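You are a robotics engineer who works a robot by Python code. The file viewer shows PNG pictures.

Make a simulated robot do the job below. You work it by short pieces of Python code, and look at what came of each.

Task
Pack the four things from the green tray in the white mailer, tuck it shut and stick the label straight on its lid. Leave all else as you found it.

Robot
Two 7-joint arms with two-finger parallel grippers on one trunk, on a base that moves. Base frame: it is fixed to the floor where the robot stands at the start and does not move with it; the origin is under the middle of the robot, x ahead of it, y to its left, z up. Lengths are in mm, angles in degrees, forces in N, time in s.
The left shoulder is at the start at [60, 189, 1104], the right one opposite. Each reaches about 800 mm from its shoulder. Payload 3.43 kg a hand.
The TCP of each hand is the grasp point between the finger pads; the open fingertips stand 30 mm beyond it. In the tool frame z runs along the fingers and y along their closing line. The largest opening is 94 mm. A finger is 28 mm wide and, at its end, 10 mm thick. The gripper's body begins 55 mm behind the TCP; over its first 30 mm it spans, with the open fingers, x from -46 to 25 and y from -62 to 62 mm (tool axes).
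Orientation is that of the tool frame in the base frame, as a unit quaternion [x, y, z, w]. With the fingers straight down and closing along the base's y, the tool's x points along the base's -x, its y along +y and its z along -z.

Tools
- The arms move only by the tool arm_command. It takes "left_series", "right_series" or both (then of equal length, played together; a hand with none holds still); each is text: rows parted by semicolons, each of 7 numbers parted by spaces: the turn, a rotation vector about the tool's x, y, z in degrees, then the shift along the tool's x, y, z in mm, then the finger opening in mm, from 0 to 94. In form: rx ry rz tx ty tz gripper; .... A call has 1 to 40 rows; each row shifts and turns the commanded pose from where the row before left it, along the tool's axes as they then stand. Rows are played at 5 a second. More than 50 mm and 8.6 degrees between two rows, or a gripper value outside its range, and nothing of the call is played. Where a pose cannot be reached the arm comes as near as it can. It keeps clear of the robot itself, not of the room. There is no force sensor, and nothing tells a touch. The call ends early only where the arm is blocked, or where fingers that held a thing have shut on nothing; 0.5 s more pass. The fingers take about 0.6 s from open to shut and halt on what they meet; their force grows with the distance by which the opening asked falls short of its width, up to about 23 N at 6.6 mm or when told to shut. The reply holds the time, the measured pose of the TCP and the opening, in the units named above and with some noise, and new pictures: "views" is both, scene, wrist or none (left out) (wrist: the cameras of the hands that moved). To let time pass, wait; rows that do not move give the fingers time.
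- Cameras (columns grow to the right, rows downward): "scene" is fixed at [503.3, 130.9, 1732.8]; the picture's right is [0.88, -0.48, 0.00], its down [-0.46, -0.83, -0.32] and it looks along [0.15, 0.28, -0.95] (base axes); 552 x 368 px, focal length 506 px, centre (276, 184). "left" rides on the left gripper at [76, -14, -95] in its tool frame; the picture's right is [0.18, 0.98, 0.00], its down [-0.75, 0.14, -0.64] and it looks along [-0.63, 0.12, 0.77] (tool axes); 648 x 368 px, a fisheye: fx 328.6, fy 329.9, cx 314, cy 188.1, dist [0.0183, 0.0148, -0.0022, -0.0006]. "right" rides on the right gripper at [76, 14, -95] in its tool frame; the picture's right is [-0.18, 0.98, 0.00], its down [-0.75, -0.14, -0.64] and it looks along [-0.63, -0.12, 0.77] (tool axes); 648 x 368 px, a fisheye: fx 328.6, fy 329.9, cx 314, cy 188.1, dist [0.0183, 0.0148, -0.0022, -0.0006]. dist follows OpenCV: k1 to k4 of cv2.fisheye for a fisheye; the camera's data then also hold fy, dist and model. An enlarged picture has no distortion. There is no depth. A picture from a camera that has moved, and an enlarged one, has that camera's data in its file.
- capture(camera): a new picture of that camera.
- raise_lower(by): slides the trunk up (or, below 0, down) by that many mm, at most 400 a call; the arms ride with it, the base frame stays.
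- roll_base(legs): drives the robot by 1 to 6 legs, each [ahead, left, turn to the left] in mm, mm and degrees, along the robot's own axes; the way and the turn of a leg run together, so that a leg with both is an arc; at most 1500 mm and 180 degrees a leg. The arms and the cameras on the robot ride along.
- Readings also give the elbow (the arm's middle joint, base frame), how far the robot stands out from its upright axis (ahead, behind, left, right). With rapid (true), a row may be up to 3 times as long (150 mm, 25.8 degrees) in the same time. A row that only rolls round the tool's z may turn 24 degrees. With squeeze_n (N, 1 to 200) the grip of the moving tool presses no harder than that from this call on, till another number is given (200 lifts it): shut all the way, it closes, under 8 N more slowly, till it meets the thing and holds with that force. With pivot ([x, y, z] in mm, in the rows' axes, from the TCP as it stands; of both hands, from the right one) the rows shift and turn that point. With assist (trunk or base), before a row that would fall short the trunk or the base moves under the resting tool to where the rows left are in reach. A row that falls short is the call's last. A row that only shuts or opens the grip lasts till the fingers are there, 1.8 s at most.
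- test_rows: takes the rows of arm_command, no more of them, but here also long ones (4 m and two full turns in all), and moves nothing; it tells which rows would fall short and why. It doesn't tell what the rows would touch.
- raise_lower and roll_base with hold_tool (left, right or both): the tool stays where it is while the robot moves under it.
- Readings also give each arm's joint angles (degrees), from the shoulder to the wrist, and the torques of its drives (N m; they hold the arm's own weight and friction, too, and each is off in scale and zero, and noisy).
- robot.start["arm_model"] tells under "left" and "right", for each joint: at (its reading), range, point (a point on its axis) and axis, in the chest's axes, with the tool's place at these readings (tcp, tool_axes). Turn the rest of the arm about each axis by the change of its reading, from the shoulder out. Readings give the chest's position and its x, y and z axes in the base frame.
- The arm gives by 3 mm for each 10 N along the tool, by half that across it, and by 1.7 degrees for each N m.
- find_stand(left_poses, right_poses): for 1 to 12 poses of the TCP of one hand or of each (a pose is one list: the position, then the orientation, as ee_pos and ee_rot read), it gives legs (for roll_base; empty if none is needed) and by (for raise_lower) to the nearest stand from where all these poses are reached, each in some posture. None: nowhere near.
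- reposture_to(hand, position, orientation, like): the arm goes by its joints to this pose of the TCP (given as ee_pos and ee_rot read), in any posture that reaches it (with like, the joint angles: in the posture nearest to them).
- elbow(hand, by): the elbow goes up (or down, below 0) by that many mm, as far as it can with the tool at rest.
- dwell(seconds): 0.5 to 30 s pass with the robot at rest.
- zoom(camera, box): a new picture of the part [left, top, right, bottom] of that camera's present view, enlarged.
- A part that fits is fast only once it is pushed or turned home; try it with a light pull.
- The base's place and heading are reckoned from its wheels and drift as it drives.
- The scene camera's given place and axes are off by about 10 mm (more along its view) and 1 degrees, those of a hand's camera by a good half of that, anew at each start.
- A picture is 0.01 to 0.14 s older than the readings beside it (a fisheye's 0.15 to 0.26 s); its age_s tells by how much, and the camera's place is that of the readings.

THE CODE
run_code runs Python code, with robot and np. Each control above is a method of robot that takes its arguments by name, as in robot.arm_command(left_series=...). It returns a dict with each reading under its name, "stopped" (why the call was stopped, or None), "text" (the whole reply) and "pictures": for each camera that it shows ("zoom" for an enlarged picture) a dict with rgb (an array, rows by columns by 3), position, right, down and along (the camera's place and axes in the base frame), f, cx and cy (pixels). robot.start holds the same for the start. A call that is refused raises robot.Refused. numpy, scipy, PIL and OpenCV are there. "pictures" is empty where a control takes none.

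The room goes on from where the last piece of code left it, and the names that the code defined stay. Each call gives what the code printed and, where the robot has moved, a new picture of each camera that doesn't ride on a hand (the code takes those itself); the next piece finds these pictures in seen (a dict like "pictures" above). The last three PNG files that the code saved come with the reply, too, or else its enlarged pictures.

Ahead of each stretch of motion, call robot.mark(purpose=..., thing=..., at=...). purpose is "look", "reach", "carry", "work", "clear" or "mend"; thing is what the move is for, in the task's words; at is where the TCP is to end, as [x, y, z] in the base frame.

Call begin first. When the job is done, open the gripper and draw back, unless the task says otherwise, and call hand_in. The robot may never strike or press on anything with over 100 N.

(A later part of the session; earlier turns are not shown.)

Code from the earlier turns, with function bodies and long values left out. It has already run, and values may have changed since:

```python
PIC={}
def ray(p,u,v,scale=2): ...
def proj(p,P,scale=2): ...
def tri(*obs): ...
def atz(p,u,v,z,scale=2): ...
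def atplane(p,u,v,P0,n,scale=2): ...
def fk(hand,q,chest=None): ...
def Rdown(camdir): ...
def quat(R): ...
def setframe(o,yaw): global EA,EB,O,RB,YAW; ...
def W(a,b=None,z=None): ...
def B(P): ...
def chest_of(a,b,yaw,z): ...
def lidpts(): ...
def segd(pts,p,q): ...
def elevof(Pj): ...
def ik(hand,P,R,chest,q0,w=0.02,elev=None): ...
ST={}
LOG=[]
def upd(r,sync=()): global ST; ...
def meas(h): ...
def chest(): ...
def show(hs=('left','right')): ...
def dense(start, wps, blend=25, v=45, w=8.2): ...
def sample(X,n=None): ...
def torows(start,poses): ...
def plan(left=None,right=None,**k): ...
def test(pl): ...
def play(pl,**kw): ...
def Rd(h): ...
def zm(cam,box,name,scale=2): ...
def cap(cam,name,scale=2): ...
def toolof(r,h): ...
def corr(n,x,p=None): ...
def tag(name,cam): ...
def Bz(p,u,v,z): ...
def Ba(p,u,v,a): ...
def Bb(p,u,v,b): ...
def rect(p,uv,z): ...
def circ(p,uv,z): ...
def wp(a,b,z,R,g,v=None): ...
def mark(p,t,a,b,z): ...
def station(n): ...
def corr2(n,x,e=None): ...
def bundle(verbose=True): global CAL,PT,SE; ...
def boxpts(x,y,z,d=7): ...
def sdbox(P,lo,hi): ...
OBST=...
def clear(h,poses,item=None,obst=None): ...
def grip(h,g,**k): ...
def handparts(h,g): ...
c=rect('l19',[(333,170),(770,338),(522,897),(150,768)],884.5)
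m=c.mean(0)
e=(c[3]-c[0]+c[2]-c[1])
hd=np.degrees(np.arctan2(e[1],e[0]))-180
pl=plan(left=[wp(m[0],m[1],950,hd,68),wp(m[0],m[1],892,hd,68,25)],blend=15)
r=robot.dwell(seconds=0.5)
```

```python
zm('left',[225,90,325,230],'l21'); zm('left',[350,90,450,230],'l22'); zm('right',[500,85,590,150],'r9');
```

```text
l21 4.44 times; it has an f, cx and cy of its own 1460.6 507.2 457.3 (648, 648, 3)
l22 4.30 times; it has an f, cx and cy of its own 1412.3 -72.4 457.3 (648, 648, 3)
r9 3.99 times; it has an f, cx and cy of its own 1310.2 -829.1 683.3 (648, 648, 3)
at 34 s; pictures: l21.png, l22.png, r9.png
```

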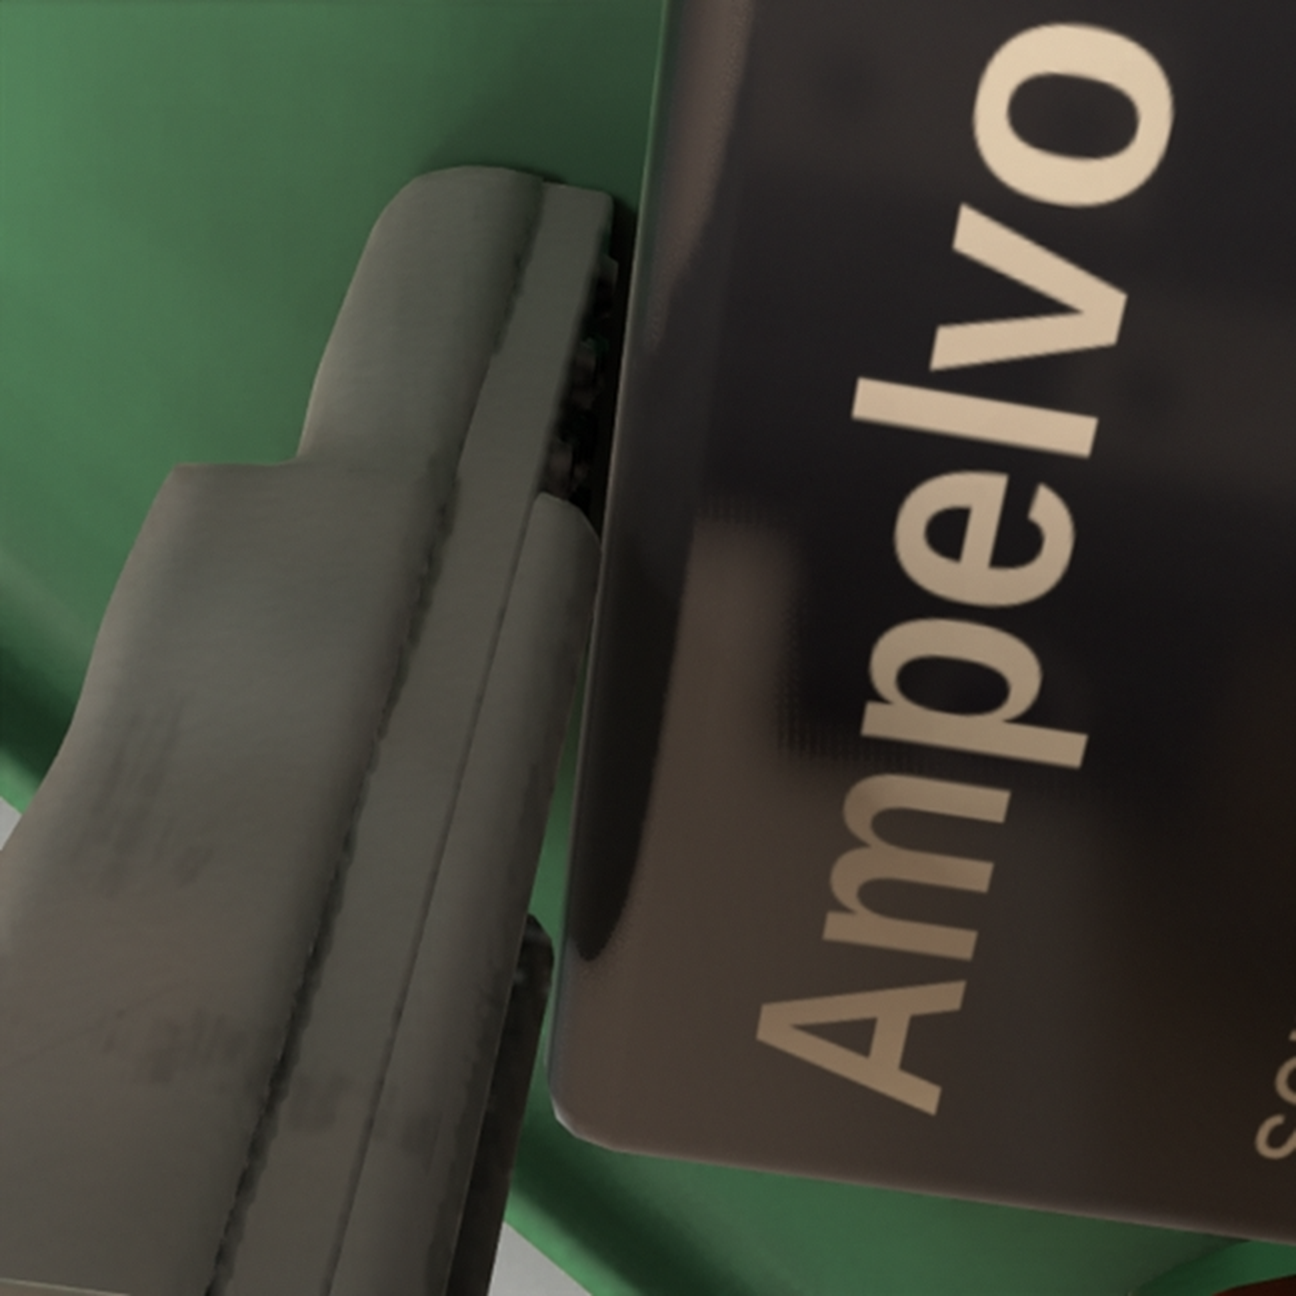

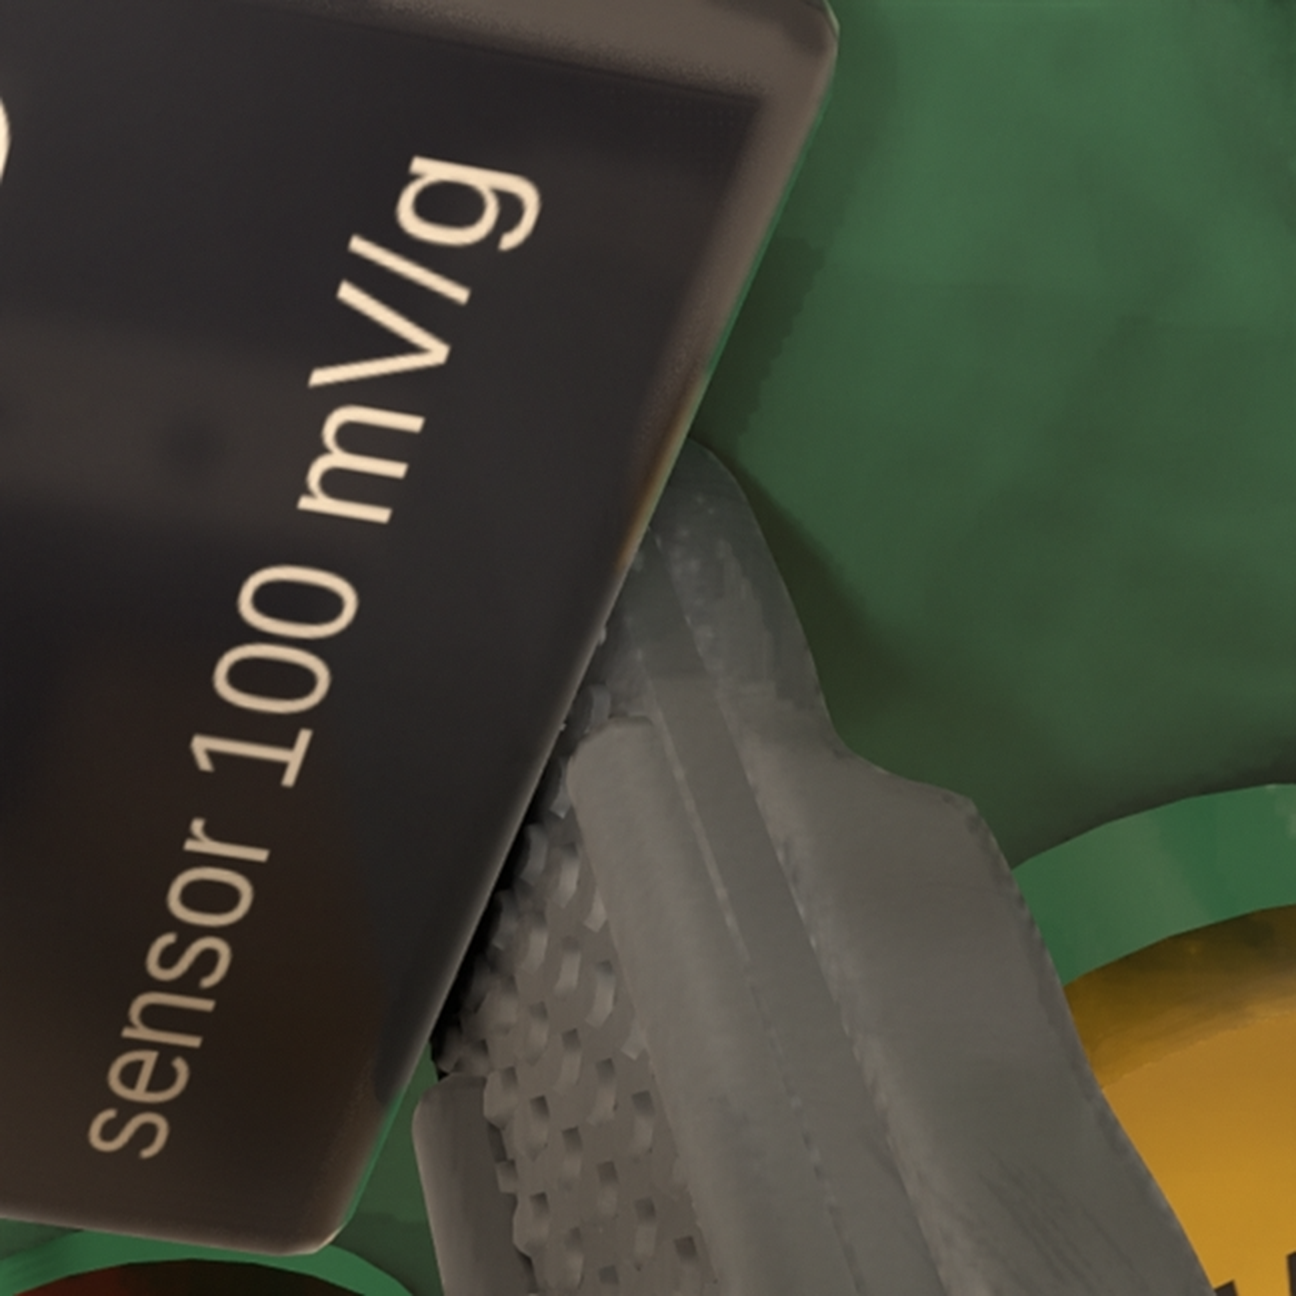

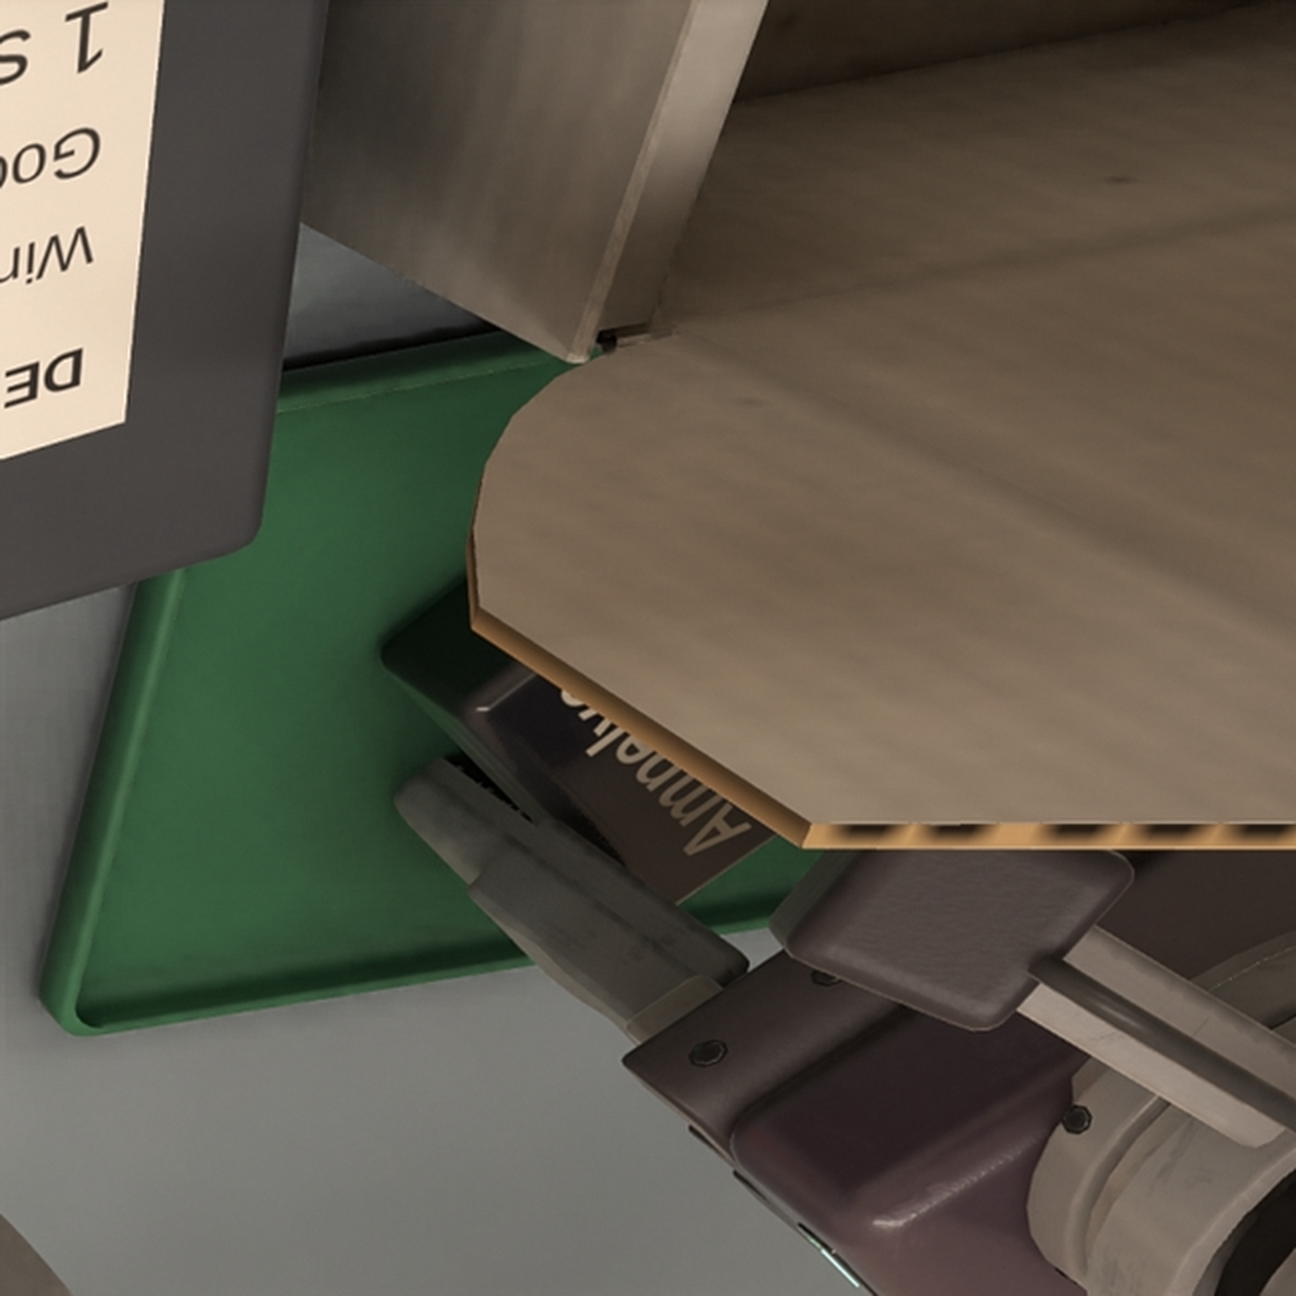

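```python
def Tx(n,uv,x):
    P,R=PIC[n]['tool']; return [((atplane(n,u,v,P+R@np.array([x,0,0]),R[:,0])-P)@R).round(1) for u,v in uv]
print(Tx('l21',[(540,492),(600,545),(610,193),(460,166),(385,205),(297,461),(174,464),(90,660),(0,850)],14))
mark('mend','sensor case',98,-37,900)
grip('left',60)
play(plan(left=[wp(98.5,-37,900,hd,60,10)],blend=1))
grip('left',0)
```

```text
[array([ 14. , -26.8,   3.4]), array([ 14. , -24. ,   0.4]), array([ 14. , -27. ,  29.4]), array([ 14. , -33.9,  29.4]), array([ 14. , -36.4,  24.5]), array([ 14. , -36.1,   2.7]), array([ 14. , -40.5,   1.1]), array([ 14. , -40.4, -11.9]), array([ 14.1, -40.6, -22.6])]
t 34.1 stopped None base [332.7, 295.5, -5.7] chest [-363.1  -82.9 1383.7]
left B [ 99.7 -35.7 893.8] err [ 0.8 -1.3  1.8] [ 0.  -0.1 -0.1] open 59.4 q [-19.0, 77.6, 29.9, 51.2, 0.1, 21.2, 62.8] elev 69 tq [-0.06, -13.46, -4.51, -1.37, 0.15, 0.03, 0.0]
t 34.8 stopped None base [332.7, 295.5, -5.7] chest [-363.8  -82.6 1385.3]
left B [ 97.3 -37.6 899.2] err [-1.2 -0.6 -0.8] [0.1 0.  0.1] open 59.9 q [-19.4, 76.1, 30.5, 52.4, -0.1, 21.0, 63.4] elev 69 tq [-0.11, -17.75, -7.21, -2.36, 0.01, 0.12, 0.08]
t 35.9 stopped None base [332.7, 295.5, -5.7] chest [-363.8  -82.4 1385.4]
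left B [ 98.3 -36.3 899.5] err [-0.2  0.7 -0.5] [ 0.2 -0.1  0.1] open 49.2 q [-19.5, 76.0, 30.4, 52.4, -0.3, 21.0, 63.7] elev 69 tq [-0.32, -17.17, -7.55, -2.7, -0.12, 0.1, 0.09]
at 36 s; pictures: scene
```

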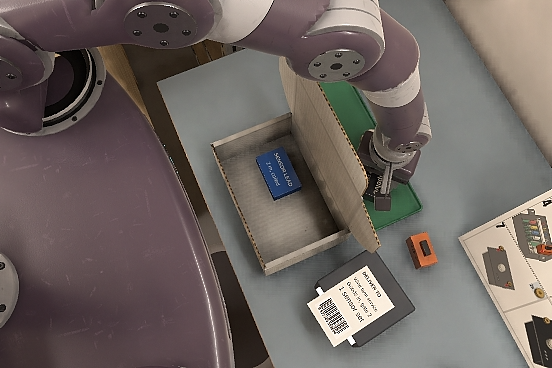

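```python
mark('carry','sensor case',-56,-42,900)
pl=plan(left=[wp(99,-37,940,hd,0,30),wp(88,-40,1208,-110,0),wp(-68,-43,1208,-92,0),wp(-68,-43,1060,-90,0),wp(-56,-42,936,-90,0),wp(-56,-42,900,-90,0,18)],blend=25)
clear('left',pl['left'],((-32,40),(-25,25),(12,41))); play(pl); cap('left','l23',1);
```

```text
clear {'lid': (np.float64(7.0), 'body', 18), 'wings': (np.float64(7.0), 'body', 18), 'wallL': (np.float64(110.1), 'blk', 20), 'wallR': (np.float64(28.7), 'item', 17), 'front': (np.float64(50.5), 'body', 20), 'blue': (np.float64(8.0), 'item', 20)}
t 40.4 stopped None base [332.7, 295.5, -5.7] chest [-363.8  -82.2 1381. ]
left B [-57.  -41.7 900.7] err [-1.   0.3  0.7] [-0.   0.2 -0.1] open 49.2 q [-30.6, 48.9, 72.9, 54.4, 1.7, 4.0, 119.2] elev 86 tq [-0.08, -13.48, -5.16, -1.13, -0.01, -0.05, 0.04]
at 40 s; pictures: scene, l23.png
```

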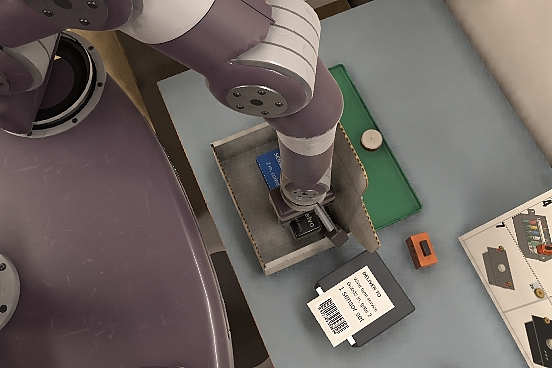

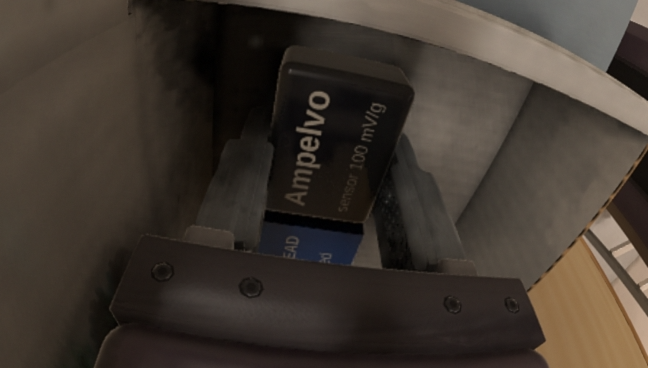

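```python
import time
for z in (1200,1250,1300): print(z,[B(atz('s0',u,v,z,1)) for u,v in [(150,125),(190,205),(220,290),(235,360)]])
OBST['sensor']=([-83,-82,859],[-31,-10,887]); OBST['chest']=([-400,-300,1150],[-200,150,1310])
mark('clear','sensor case',-66,-42,1000)
grip('left',60)
mark('reach','round magnet base in the green tray',128,32.5,893)
pl=plan(left=[wp(-56,-42,940,-90,60,30),wp(-68,-35,1060,-95,60),wp(-64,-10,1196,-115,58),wp(115,25,1196,-148,58),wp(130,32,1060,-175,58),wp(128,32.5,945,-180,58)],blend=25)
clear('left',pl['left']); test(pl); play(pl); time.sleep(0.4); cap('left','l24');
```

```text
1200 [array([-221.2,   50.8, 1200. ]), array([-212.5,  -59.9, 1200. ]), array([-216.4, -160.4, 1200. ]), array([-228.3, -231.7, 1200. ])]
1250 [array([-218. ,   24.1, 1250. ]), array([-210.2,  -76.5, 1250. ]), array([-213.6, -167.8, 1250. ]), array([-224.5, -232.5, 1250. ])]
1300 [array([-214.9,   -2.7, 1300. ]), array([-207.8,  -93.1, 1300. ]), array([-210.9, -175.2, 1300. ]), array([-220.6, -233.3, 1300. ])]
t 41.0 stopped None base [332.7, 295.5, -5.7] chest [-363.6  -82.3 1381.1]
left B [-57.4 -42.1 901.2] err [-1.4 -0.1  1.2] [-0.   0.2 -0.1] open 59.4 q [-30.8, 48.8, 72.8, 54.6, 1.5, 4.0, 119.5] elev 86 tq [0.01, -12.53, -4.67, -1.28, 0.1, 0.06, 0.01]
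clear {'lid': (np.float64(7.0), 'body', 0), 'wings': (np.float64(7.0), 'body', 0), 'wallL': (np.float64(111.2), 'blk', 0), 'wallR': (np.float64(50.2), 'body', 0), 'front': (np.float64(48.2), 'f+', 0), 'blue': (np.float64(26.0), 'f+', 0), 'sensor': (np.float64(3.0), 'f+', 0), 'chest': (np.float64(79.9), 'body', 6)}
19 rows: every row is in reach
t 45.2 stopped None base [332.7, 295.5, -5.7] chest [-363.3  -80.7 1388.8]
left B [127.5  31.8 943.7] err [-0.5 -0.7 -1.3] [-0.   0.1 -0.1] open 59.4 q [-9.5, 66.0, 38.7, 49.7, 0.1, 25.6, 9.9] elev 64 tq [-0.08, -17.46, -7.43, -2.59, -0.05, 0.04, 0.1]
at 45 s; pictures: scene, l24.png
```

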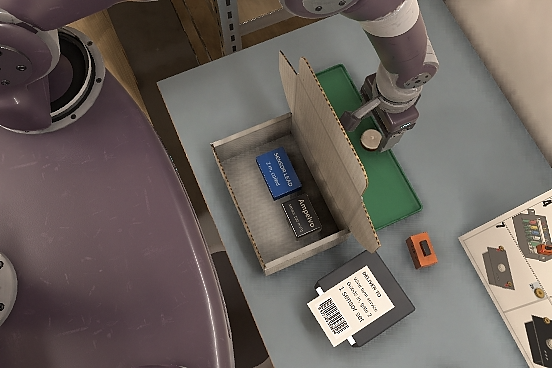

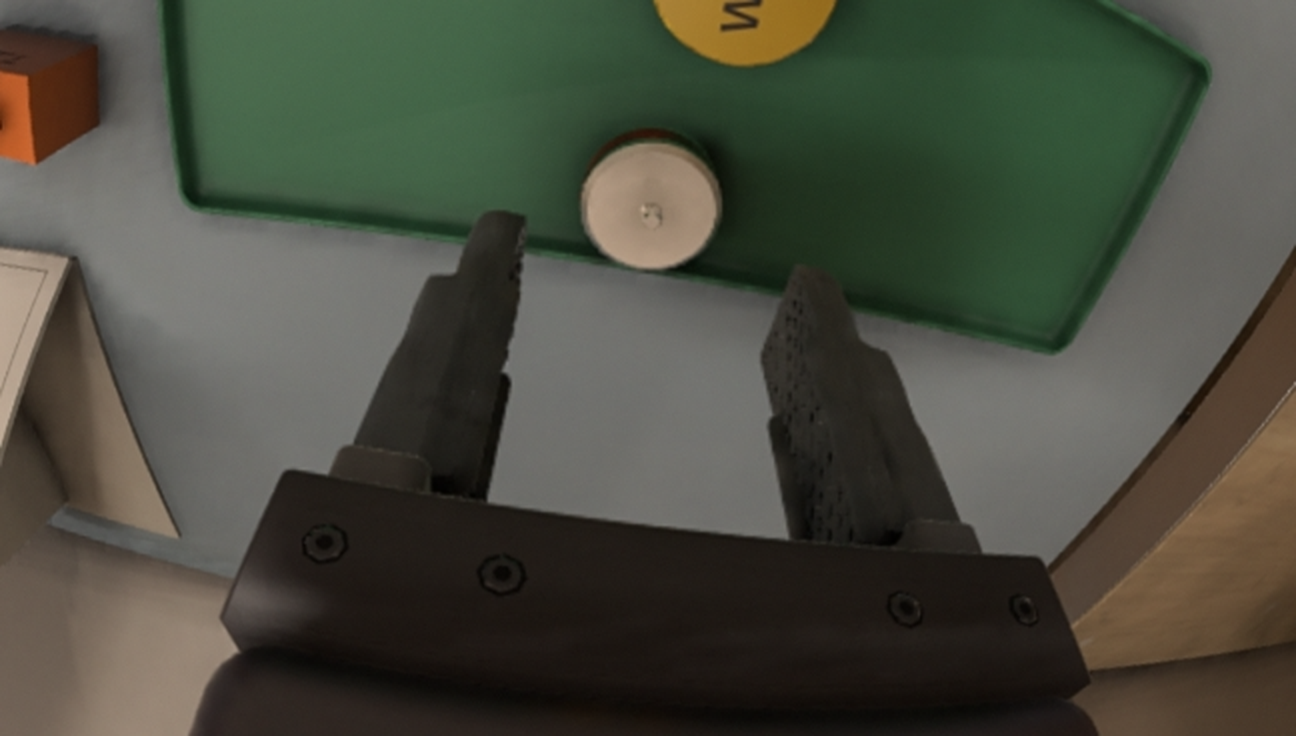

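```python
m=Bz('l24',652,219,882.4); print(m)
assert np.hypot(m[0]-128,m[1]-32.5)<3.5
play(plan(left=[wp(128.3,32.5,893,-180,58,25)],blend=12)); grip('left',0)
assert 36<ST['left_opening']<42
mark('carry','round magnet base',-109,45,894)
pl=plan(left=[wp(128.3,32.5,925,-180,0,28),wp(122,34,1080,-170,0),wp(95,36,1203,-150,0),wp(-62,42,1203,-145,0),wp(-95,45,1040,-172,0),wp(-109,45,935,-180,0),wp(-109,45,893.5,-180,0,18)],blend=25)
clear('left',pl['left'],((-20,20),(-20,20),(10,34))); r=test(pl)
assert 'every row is in reach' in r['text']
play(pl); cap('left','l25',1);
```

```text
[126.9  32.4 882.4]
t 46.3 stopped None base [332.7, 295.5, -5.7] chest [-363.4  -82.1 1389. ]
left B [129.   32.5 893.1] err [0.7 0.  0.1] [0. 0. 0.] open 59.4 q [-9.5, 78.6, 34.1, 41.4, 0.1, 25.9, 9.9] elev 64 tq [-0.36, -16.45, -6.31, -2.28, -0.02, 0.0, 0.13]
t 47.2 stopped None base [332.7, 295.5, -5.7] chest [-363.2  -82.1 1388.9]
left B [128.9  32.5 893.2] err [0.6 0.  0.2] [0. 0. 0.] open 38.9 q [-9.5, 78.5, 34.1, 41.5, 0.0, 25.9, 10.0] elev 64 tq [-0.11, -16.38, -6.17, -2.34, 0.0, -0.1, 0.05]
clear {'lid': (np.float64(16.6), 'cam', 4), 'wings': (np.float64(18.8), 'cam', 3), 'wallL': (np.float64(23.7), 'body', 20), 'wallR': (np.float64(108.3), 'body', 20), 'front': (np.float64(21.0), 'item', 20), 'blue': (np.float64(3.0), 'item', 19), 'sensor': (np.float64(24.2), 'f-', 20), 'chest': (np.float64(-0.0), 'cam', 15)}
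21 rows: every row is in reach
t 51.9 stopped None base [332.7, 295.5, -5.7] chest [-364.4  -82.  1382.7]
left B [-109.1   45.5  892.4] err [-0.1  0.5 -1.1] [-0.1 -0.1  0. ] open 38.9 q [-17.4, 47.7, 76.9, 68.0, -0.2, -12.9, 18.0] elev 103 tq [-0.25, -11.37, -3.08, 0.37, -0.1, 0.15, 0.07]
at 52 s; pictures: scene, l25.png
```

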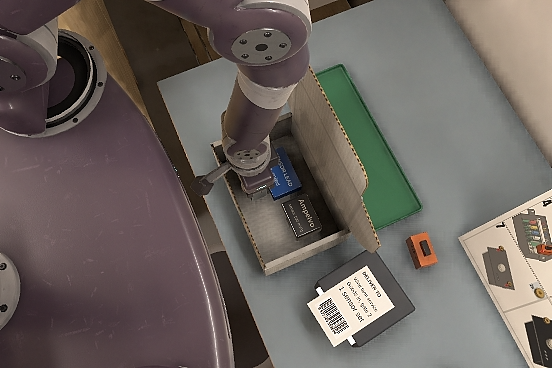

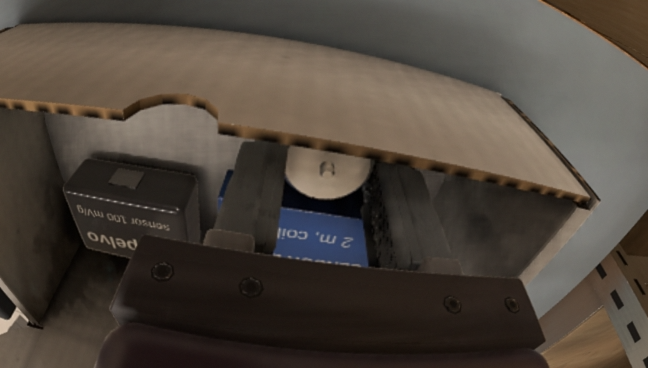

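```python
OBST['magnet']=([-129,25,859],[-89,65,883])
mark('clear','round magnet base',-100,45,1000)
grip('left',52)
mark('reach','wax tin in the green tray',61,40.5,892)
pl=plan(left=[wp(-109,45,935,180,52,30),wp(-90,45,1030,158,56),wp(-66,44,1196,118,62),wp(66,42,1196,72,62),wp(68,41,1060,28,62),wp(61.5,40.5,950,3,62)],blend=25)
clear('left',pl['left']); r=test(pl)
assert 'every row is in reach' in r['text']
play(pl); time.sleep(0.4); cap('left','l26'); zm('scene',[270,20,435,130],'s8');
```

```text
t 52.4 stopped None base [332.7, 295.5, -5.7] chest [-364.4  -82.1 1382.7]
left B [-109.2   45.1  892.9] err [-0.2  0.1 -0.6] [ 0.  -0.1  0. ] open 51.8 q [-17.4, 47.6, 76.9, 68.1, -0.1, -12.8, 18.0] elev 103 tq [0.15, -10.55, -2.81, 0.18, -0.04, 0.05, 0.08]
clear {'lid': (np.float64(7.6), 'blk', 24), 'wings': (np.float64(7.6), 'blk', 24), 'wallL': (np.float64(24.0), 'f+', 0), 'wallR': (np.float64(108.8), 'body', 0), 'front': (np.float64(24.6), 'body', 0), 'blue': (np.float64(8.7), 'f+', 1), 'sensor': (np.float64(19.2), 'f-', 0), 'chest': (np.float64(1.2), 'cam', 4), 'magnet': (np.float64(6.0), 'f+', 0)}
25 rows: every row is in reach
t 57.9 stopped None base [332.7, 295.5, -5.7] chest [-364.8  -81.  1388.6]
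left B [ 62.9  40.2 949.2] err [ 1.4 -0.3 -0.8] [-0.2  0.2  0.3] open 62.0 q [-9.8, 55.1, 47.5, 64.6, 1.0, 12.9, -167.6] elev 77 tq [0.12, -15.27, -6.45, -2.07, 0.01, -0.06, 0.09]
s8 3.35 times; it has an f, cx and cy of its own 1691.2 20.1 548.7 (368, 552, 3)
at 58 s; pictures: scene, l26.png, s8.png
```

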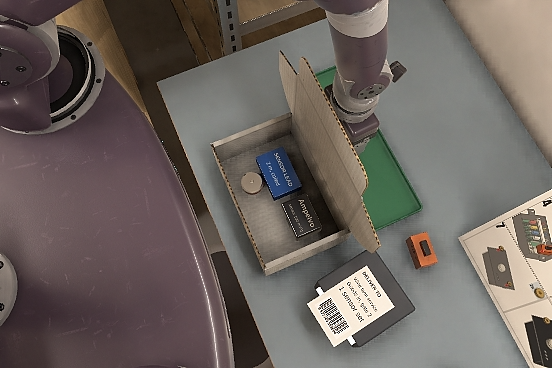

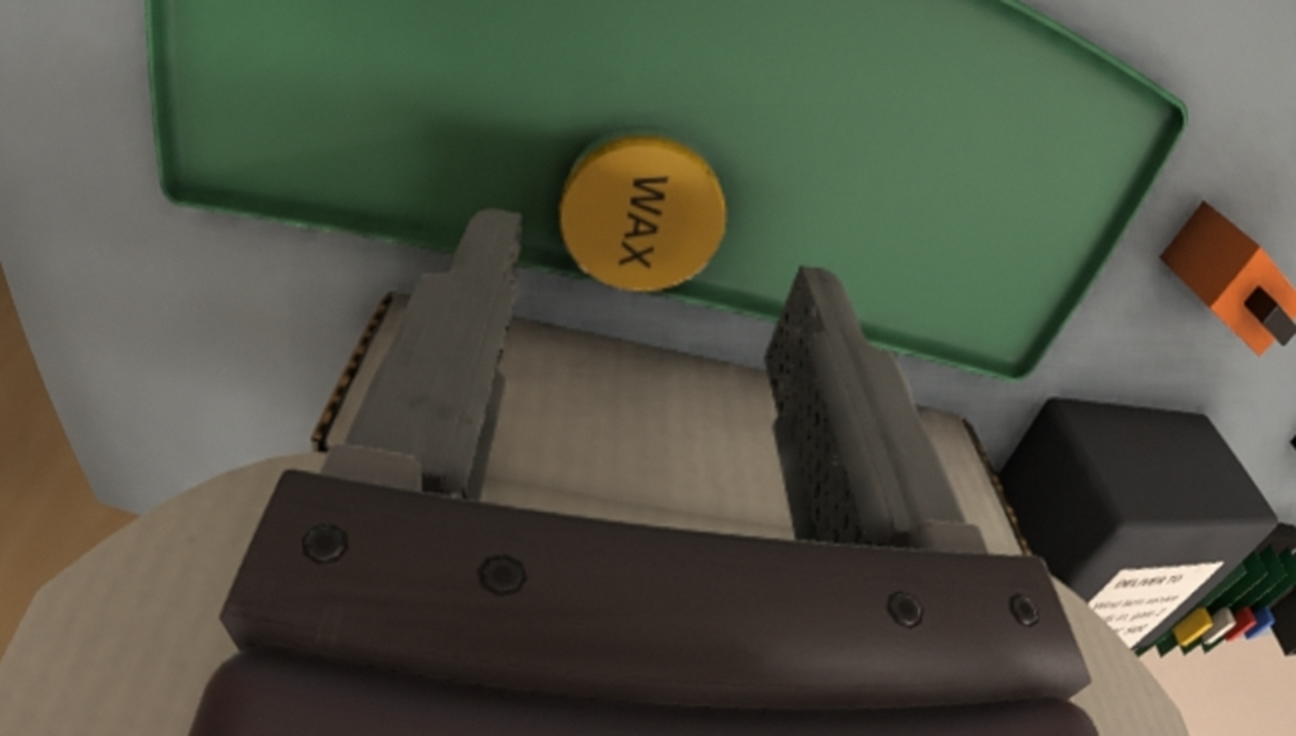

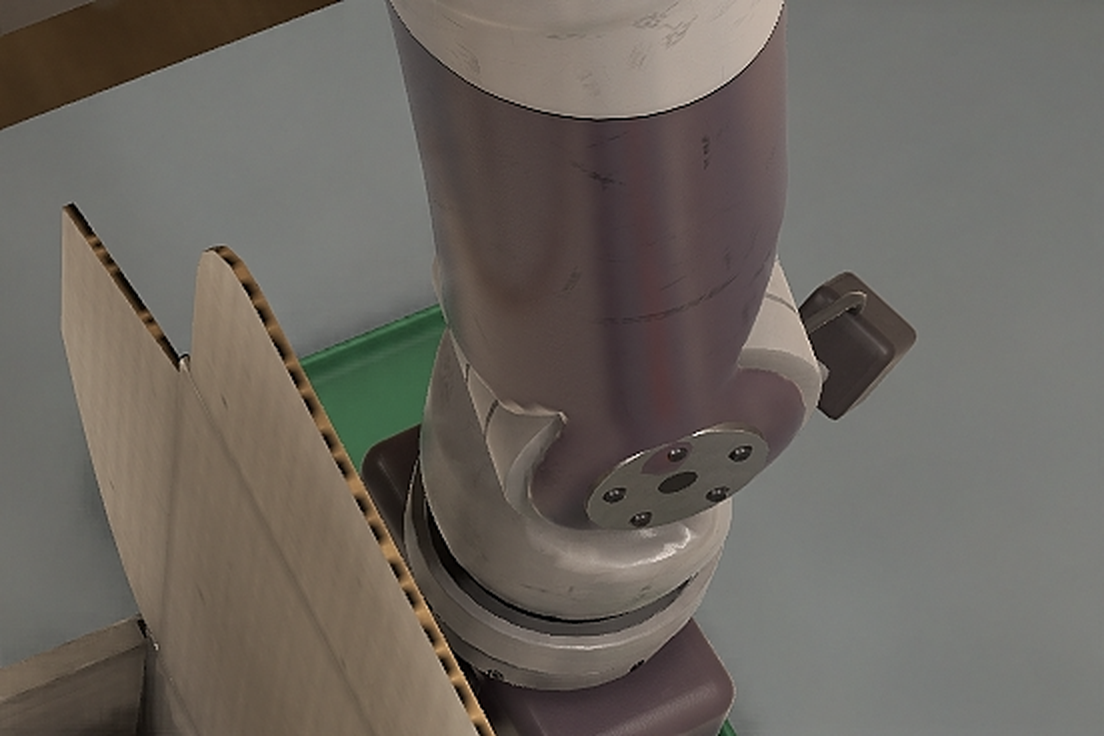

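```python
circ('l26',[(560,215),(726,215),(640,291),(645,143),(585,270),(700,270)],875)
play(plan(left=[wp(61,41,892,3,62,25)],blend=12)); grip('left',0)
assert 43<ST['left_opening']<49
mark('carry','wax tin',-111,-30,893)
pl=plan(left=[wp(62,41,925,3,0,28),wp(69,35,1080,35,0),wp(66,20,1202,68,0),wp(-64,-15,1202,105,0),wp(-84,-28,1040,148,0),wp(-111,-30,938,176,0),wp(-111,-30,893,176,0,18)],blend=25)
clear('left',pl['left'],((-26,21),(-23.5,23.5),(16,33))); r=test(pl)
assert 'every row is in reach' in r['text']
play(pl); time.sleep(0.4); cap('left','l27',1);
```

```text
circle [58.4 40.7] d 47.3
t 58.9 stopped None base [332.7, 295.5, -5.7] chest [-365.4  -80.8 1389.1]
left B [ 59.9  42.  894.3] err [-1.1  1.   2.3] [ 0.   0.  -0.3] open 62.0 q [-9.7, 67.8, 44.6, 55.6, 0.3, 12.1, -167.4] elev 78 tq [0.11, -13.0, -4.14, -1.13, 0.1, -0.04, -0.02]
t 59.8 stopped None base [332.7, 295.4, -5.7] chest [-364.   -81.9 1387.5]
left B [ 60.2  41.5 894.3] err [-0.8  0.5  2.3] [ 0.  -0.1 -0.2] open 46.3 q [-9.8, 67.6, 44.7, 55.8, 0.2, 11.9, -167.1] elev 78 tq [-0.96, -12.43, -3.65, -0.88, 0.11, -0.06, 0.01]
clear {'lid': (np.float64(7.2), 'blk', 0), 'wings': (np.float64(7.2), 'blk', 0), 'wallL': (np.float64(41.1), 'body', 0), 'wallR': (np.float64(34.3), 'body', 26), 'front': (np.float64(16.4), 'item', 24), 'blue': (np.float64(6.4), 'item', 26), 'sensor': (np.float64(1.0), 'item', 26), 'chest': (np.float64(4.0), 'cam', 20), 'magnet': (np.float64(16.6), 'f+', 26)}
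27 rows: every row is in reach
t 65.6 stopped None base [332.7, 295.5, -5.7] chest [-363.8  -81.3 1383.2]
left B [-111.2  -29.8  893.6] err [-0.2  0.2  0.6] [0.1 0.2 0. ] open 46.3 q [-35.1, 42.1, 89.4, 48.5, 19.4, 0.1, 12.2] elev 90 tq [0.12, -11.15, -3.41, -0.94, -0.03, -0.04, 0.04]
at 66 s; pictures: scene, l27.png
```

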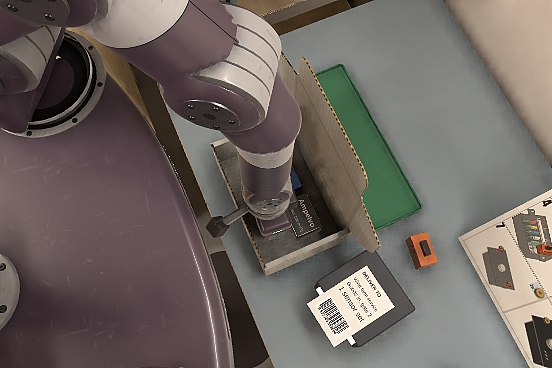

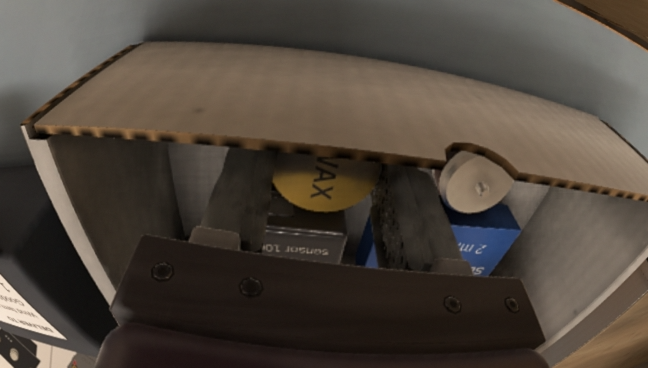

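```python
def Rxz(x,z):
    z=np.array(z,float); z/=np.linalg.norm(z); x=np.array(x,float); x-=z*(x@z); x/=np.linalg.norm(x)
    return RB@np.stack([x,np.cross(z,x),z],1)
sd=lambda d: np.sin(np.radians(d)); cd=lambda d: np.cos(np.radians(d))
def wingpose(s,psi,g,up=0,tau=20,r0=45,v=None):
    e=np.array([-sd(psi),s*cd(psi),0]); z=-e*sd(tau)+np.array([0,0,-cd(tau)])
    top=np.array([1.2,s*108,1073.5-0.371*r0])+e*r0; p=top-z*(5+up)
    return wp(*p,Rxz(e,z),g,v)
def Rtilt(t,side):  # closing in the a-z plane, top of the tool leaning to the robot by t; camera on side (+1 left)
    return Rxz([0,side,0],[sd(t),0,-cd(t)])
def Rlab(yaw,pitch,side=1): return Rxz([-sd(yaw)*side,cd(yaw)*side,0],[cd(yaw)*cd(pitch),sd(yaw)*cd(pitch),-sd(pitch)])
def track(h,wps,ch,q):
    start=wps[0]; out=[]
    for w_ in wps:
        for p in sample(dense(start,[w_],blend=1,v=80,w=15)): q,e=ik(h,p[0],p[1],ch,np.array(q,float))
        start=w_; out.append((round(e),q.round().astype(int).tolist()))
    return out
for ca,cz in ((-520,1384),(-540,1300)):
    ch=chest_of(ca,-82,-0.5,cz); print(ca,cz)
    L=[wingpose(1,0,8,40),wingpose(1,0,8),wingpose(1,60,8),wingpose(1,120,8),wp(0,20,1190,Rtilt(0,-1),8),wp(-50,20,1130,Rtilt(50,-1),8),wp(-65,20,1090,Rtilt(50,-1),8),wp(-10,20,1100,Rtilt(-15,-1),8),wp(-125,20,965,Rtilt(0,-1),8)]
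    for o in track('left',L,ch,[0,40,35,70,0,30,-80]): print(' L',o)
    Rr=[wingpose(-1,0,8,40),wingpose(-1,0,8),wingpose(-1,60,8),wingpose(-1,120,8),wp(-150,-240,1050,Rlab(8,45),8),wp(-160,-240,930,Rlab(8,0),8),wp(-118,-234,930,Rlab(8,0),8),wp(-140,-234,1000,Rlab(8,10),8),wp(-145,0,950,Rlab(0,8),8)]
    for o in track('right',Rr,ch,[0,40,35,70,0,30,80]): print(' R',o)
print([Bz('r6',u,v,929) for u,v in [(880,400),(882,440),(268,520),(277,558)]])
```

```text
-520 1384
 L (0, [17, 48, 34, 59, 26, 48, -125])
 L (0, [15, 53, 34, 56, 28, 45, -126])
 L (0, [10, 29, 59, 71, 69, 14, -106])
 L (0, [-8, 29, 58, 72, 110, -13, -73])
 L (40, [-14, 53, -12, 102, 164, -35, -63])
 L (0, [-18, -4, 95, 71, 27, -33, 79])
 L (0, [-19, 5, 95, 68, 24, -39, 84])
 L (1, [-9, 71, -10, 78, 3, 55, 97])
 L (0, [-14, 66, 14, 99, 8, 1, 96])
 R (0, [-5, 53, 19, 75, -146, -37, 66])
 R (0, [-6, 58, 20, 71, -143, -35, 65])
 R (0, [-17, 35, 48, 76, -95, -5, 83])
 R (0, [-32, 48, 32, 75, -50, 23, 108])
 R (0, [-5, 9, 95, 83, -3, -53, 89])
 R (0, [-3, 99, 72, 27, -6, -107, 88])
 R (0, [-4, 97, 68, 26, -4, -102, 89])
 R (0, [-5, 65, 83, 55, -3, -103, 89])
 R (0, [-68, 88, 53, 33, 68, -80, 84])
-540 1300
 L (0, [16, 50, 10, 73, 24, 55, -121])
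 L (0, [14, 54, 12, 72, 26, 51, -122])
 L (0, [10, 34, 24, 98, 56, 15, -93])
 L (0, [-8, 48, -2, 114, 112, -13, -76])
 L (52, [-15, 46, -12, 94, 164, -50, -65])
 L (0, [-17, -18, 88, 77, 39, -21, 64])
 L (0, [-18, -16, 95, 74, 33, -26, 72])
 L (73, [-15, 61, -12, 85, 164, -57, -67])
 L (8, [-14, 66, -12, 120, 164, -6, -60])
 R (0, [-5, 45, 17, 72, -152, -47, 75])
 R (0, [-6, 49, 19, 70, -151, -44, 74])
 R (0, [-16, 39, 17, 99, -140, -8, 127])
 R (0, [-31, 60, -15, 104, -41, 27, 97])
 R (0, [-4, -18, 94, 95, -5, -36, 91])
 R (0, [-2, 70, 87, 44, -7, -110, 88])
 R (0, [-4, 69, 82, 43, -5, -104, 89])
 R (0, [-5, 39, 87, 74, -4, -101, 89])
 R (0, [-64, 64, 63, 48, 64, -80, 86])
[array([ -91.2, -180.3,  929. ]), array([ -83.3, -179.4,  929. ]), array([ -77.5, -279.3,  929. ]), array([ -69.6, -278.1,  929. ])]
at 66 s; pictures: none, as the robot has not moved
```

```python
OBST['wax']=([-132,-54,859],[-85,-6,876])
mark('clear','wax tin',-80,60,1070)
grip('left',58)
pl=plan(left=[wp(-111,-30,940,176,58,30),wp(-98,-10,1005,160,50),wp(-72,70,1075,115,30)],blend=20); clear('left',pl['left']); play(pl)
mark('reach','side wings of the mailer lid',-237,70,1075)
r=robot.roll_base(legs=[[-165,0,0]]); upd(r,('left','right')); show()
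time.sleep(0.4)
zm('scene',[200,90,350,190],'s9'); zm('scene',[240,190,390,290],'s10'); cap('right','r10');
```

```text
t 66.2 stopped None base [332.7, 295.5, -5.7] chest [-363.9  -81.3 1383.2]
left B [-110.9  -30.7  894.7] err [ 0.1 -0.7  1.7] [0.1 0.1 0. ] open 58.4 q [-35.2, 42.3, 89.1, 48.7, 19.5, 0.0, 12.3] elev 90 tq [0.01, -11.0, -3.03, -1.0, -0.02, 0.16, 0.06]
clear {'lid': (np.float64(16.6), 'body', 10), 'wings': (np.float64(37.8), 'body', 7), 'wallL': (np.float64(90.2), 'f+', 5), 'wallR': (np.float64(35.0), 'f-', 0), 'front': (np.float64(19.9), 'f-', 0), 'blue': (np.float64(8.3), 'f+', 0), 'sensor': (np.float64(14.3), 'f+', 1), 'chest': (np.float64(2.3), 'cam', 5), 'magnet': (np.float64(11.6), 'f+', 0), 'wax': (np.float64(4.0), 'f-', 0)}
t 68.9 stopped None base [332.7, 295.5, -5.7] chest [-363.   -81.1 1386.5]
left B [ -73.4   69.9 1074.3] err [-1.4 -0.1 -0.7] [ 0.1 -0.1 -0. ] open 31.3 q [-9.0, 2.6, 75.0, 96.2, -0.8, 6.1, -54.9] elev 84 tq [-0.27, -8.19, -6.21, -1.53, 0.12, 0.15, -0.02]
t 70.5 stopped None base [171.8, 308.4, -5.8] chest [-525.8  -82.  1386.8]
left B [-234.7   69.1 1073. ] err [0. 0. 0.] [0. 0. 0.] open 31.3 q [-8.8, 2.7, 74.9, 96.1, 0.3, 6.1, -56.0] elev 84 tq [-0.24, -8.67, -6.27, -1.11, 0.09, 0.15, 0.04]
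right B [-260.8 -414.1 1199.4] err [0. 0. 0.] [0. 0. 0.] open 93.9 q [34.1, 2.1, 35.2, 123.5, -0.2, 19.3, -33.9] elev 71 tq [-1.01, -8.35, -6.62, -2.2, -0.04, 0.16, 0.13]
s9 3.68 times; it has an f, cx and cy of its own 1860.4 279.7 345.9 (368, 552, 3)
s10 3.68 times; it has an f, cx and cy of its own 1860.4 132.5 -22.1 (368, 552, 3)
at 70 s; pictures: scene, s9.png, s10.png, r10.png
```

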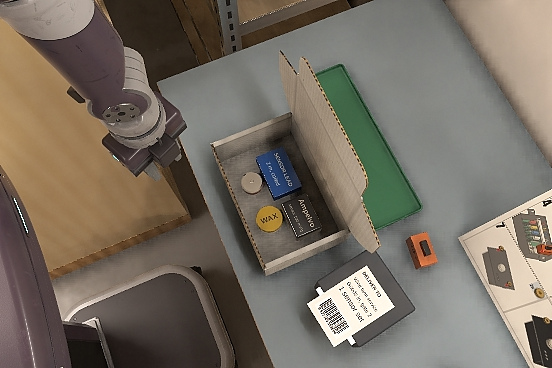

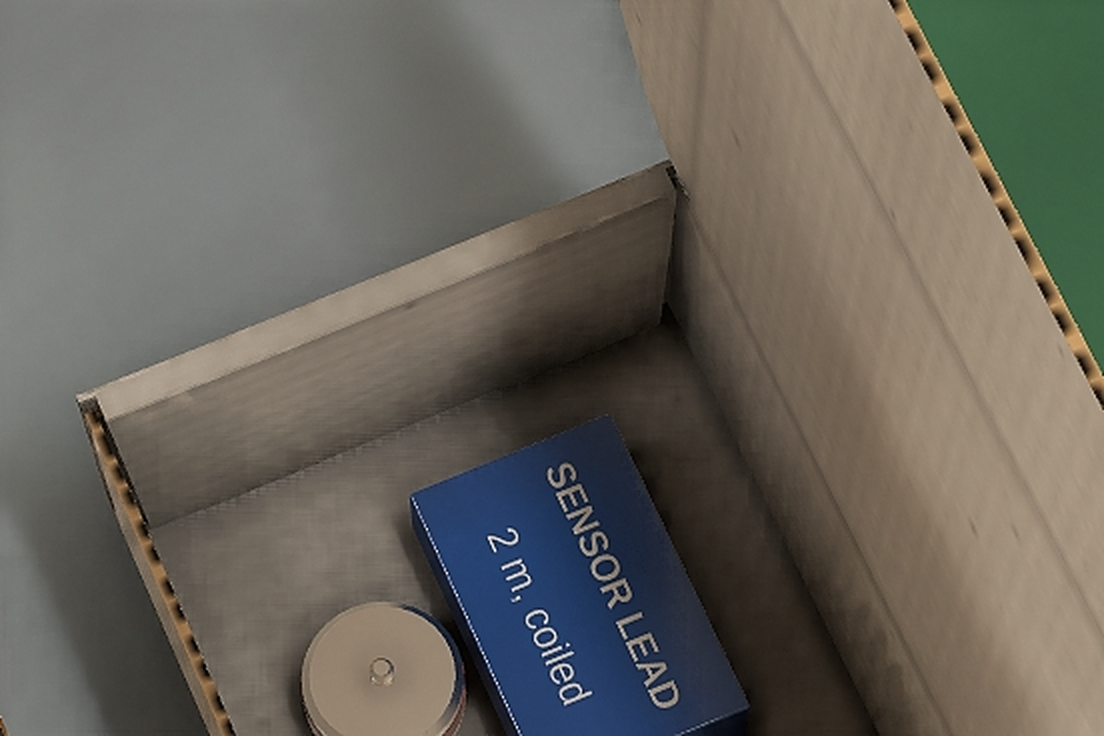

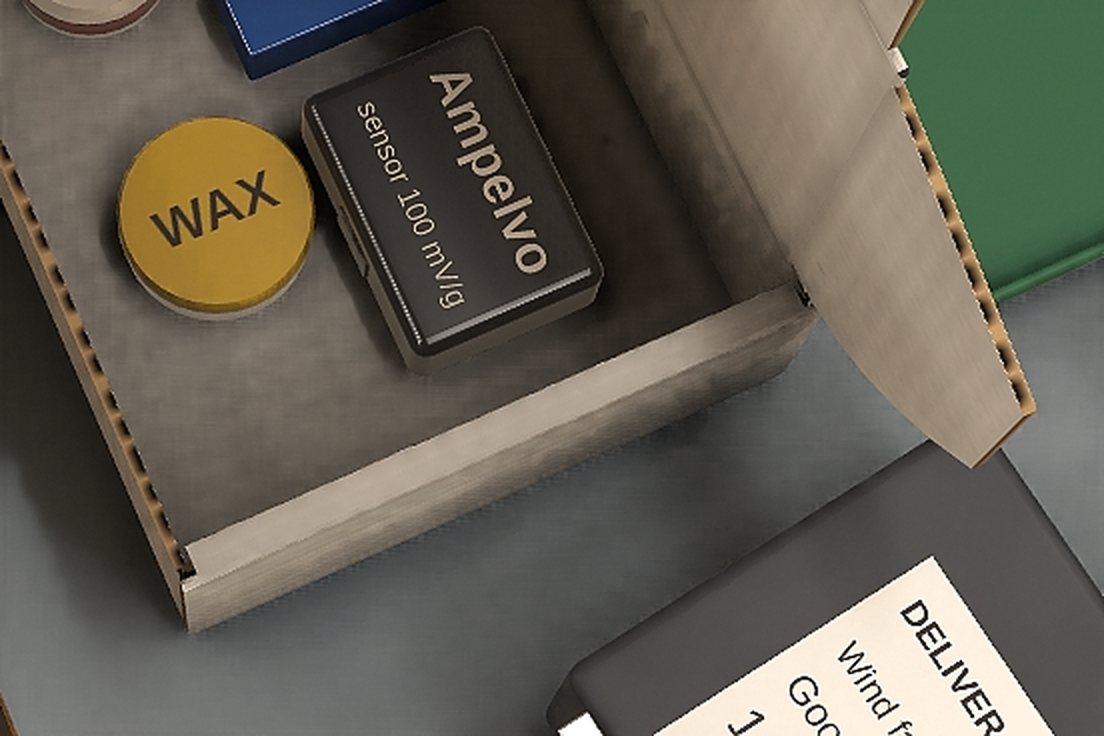

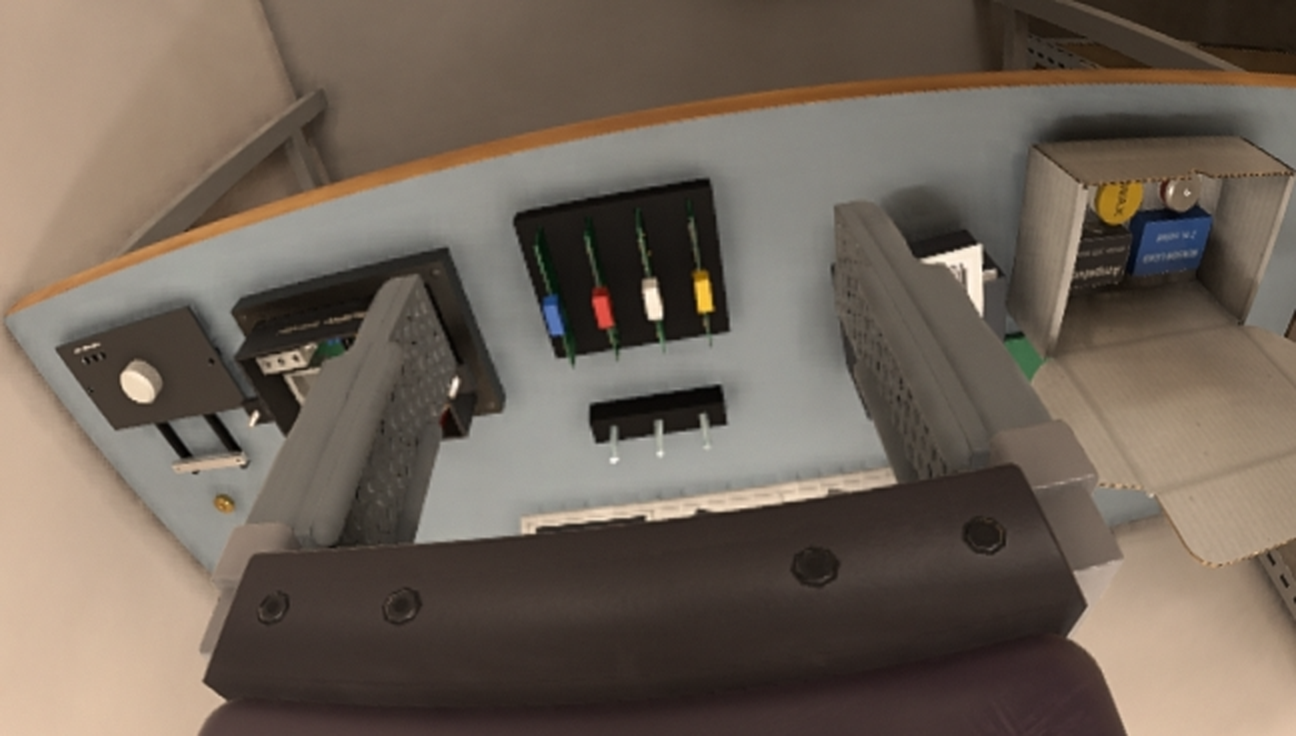

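```python
print(Bz('r10',1030,145,856.3),Bz('r10',1241,138,856.3),Bz('r10',1081,184,929.8))
OBST['chest']=([-560,-300,1150],[-365,150,1310]); OBST['wings']=([0,-135,935],[3,135,1072]); OBST['wings2']=([0,-172,935],[3,172,1060]); OBST['shelf']=([-250,318,800],[500,600,1900]); OBST['cab']=([-900,295,0],[-280,600,1900])
for k in ('blue','sensor','magnet','wax'): OBST.pop(k)
TAU=15
mark('reach','side wings of the mailer lid',1,154,1062)
pl=plan(left=[wp(-80,160,1112,wingpose(1,8,30,tau=10)[1],30),wingpose(1,0,30,45,TAU)],
        right=[wp(-100,-240,1150,wingpose(-1,30,30,tau=5)[1],45),wingpose(-1,0,30,45,TAU)],blend=20)
clear('left',pl['left']); clear('right',pl['right']); r=test(pl)
assert 'every row is in reach' in r['text']
play(pl); time.sleep(0.5); cap('left','l28'); cap('right','r11');
```

```text
[-146.7 -120.1  856.3] [-144.8  120.8  856.3] [-147.2 -120.6  929.8]
clear {'lid': (np.float64(35.3), 'f+', 11), 'wings': (np.float64(12.8), 'f+', 11), 'wallL': (np.float64(123.3), 'f+', 2), 'wallR': (np.float64(215.8), 'f-', 0), 'front': (np.float64(121.7), 'f+', 1), 'chest': (np.float64(61.0), 'cam', 0), 'wings2': (np.float64(13.6), 'f+', 11), 'shelf': (np.float64(18.0), 'cam', 12), 'cab': (np.float64(100.2), 'cam', 4)}
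clear {'lid': (np.float64(38.0), 'f-', 12), 'wings': (np.float64(18.1), 'f-', 12), 'wallL': (np.float64(295.8), 'f+', 12), 'wallR': (np.float64(150.1), 'f+', 12), 'front': (np.float64(193.5), 'f+', 10), 'chest': (np.float64(76.7), 'cam', 1), 'wings2': (np.float64(17.3), 'f-', 12), 'shelf': (np.float64(453.8), 'blk', 12), 'cab': (np.float64(504.8), 'blk', 12)}
13 rows: every row is in reach
t 74.8 stopped None base [171.6, 308.4, -5.8] chest [-527.8  -79.9 1387.1]
left B [  -1.   165.9 1106.7] err [-2.2 -0.1  1.6] [-0.1  0.  -0. ] open 31.3 q [14.0, 41.4, 47.8, 46.5, 19.5, 49.5, -116.9] elev 46 tq [0.28, -17.28, -9.35, -3.6, 0.21, 0.25, 0.07]
right B [  -2.3 -163.5 1105.8] err [-3.5  2.4  0.7] [-0.2 -0.   0.2] open 28.7 q [-6.8, 47.4, 28.7, 66.7, 24.6, 38.0, -103.4] elev 53 tq [-1.13, -16.93, -9.65, -3.58, 0.25, 0.03, 0.07]
at 75 s; pictures: scene, l28.png, r11.png
```

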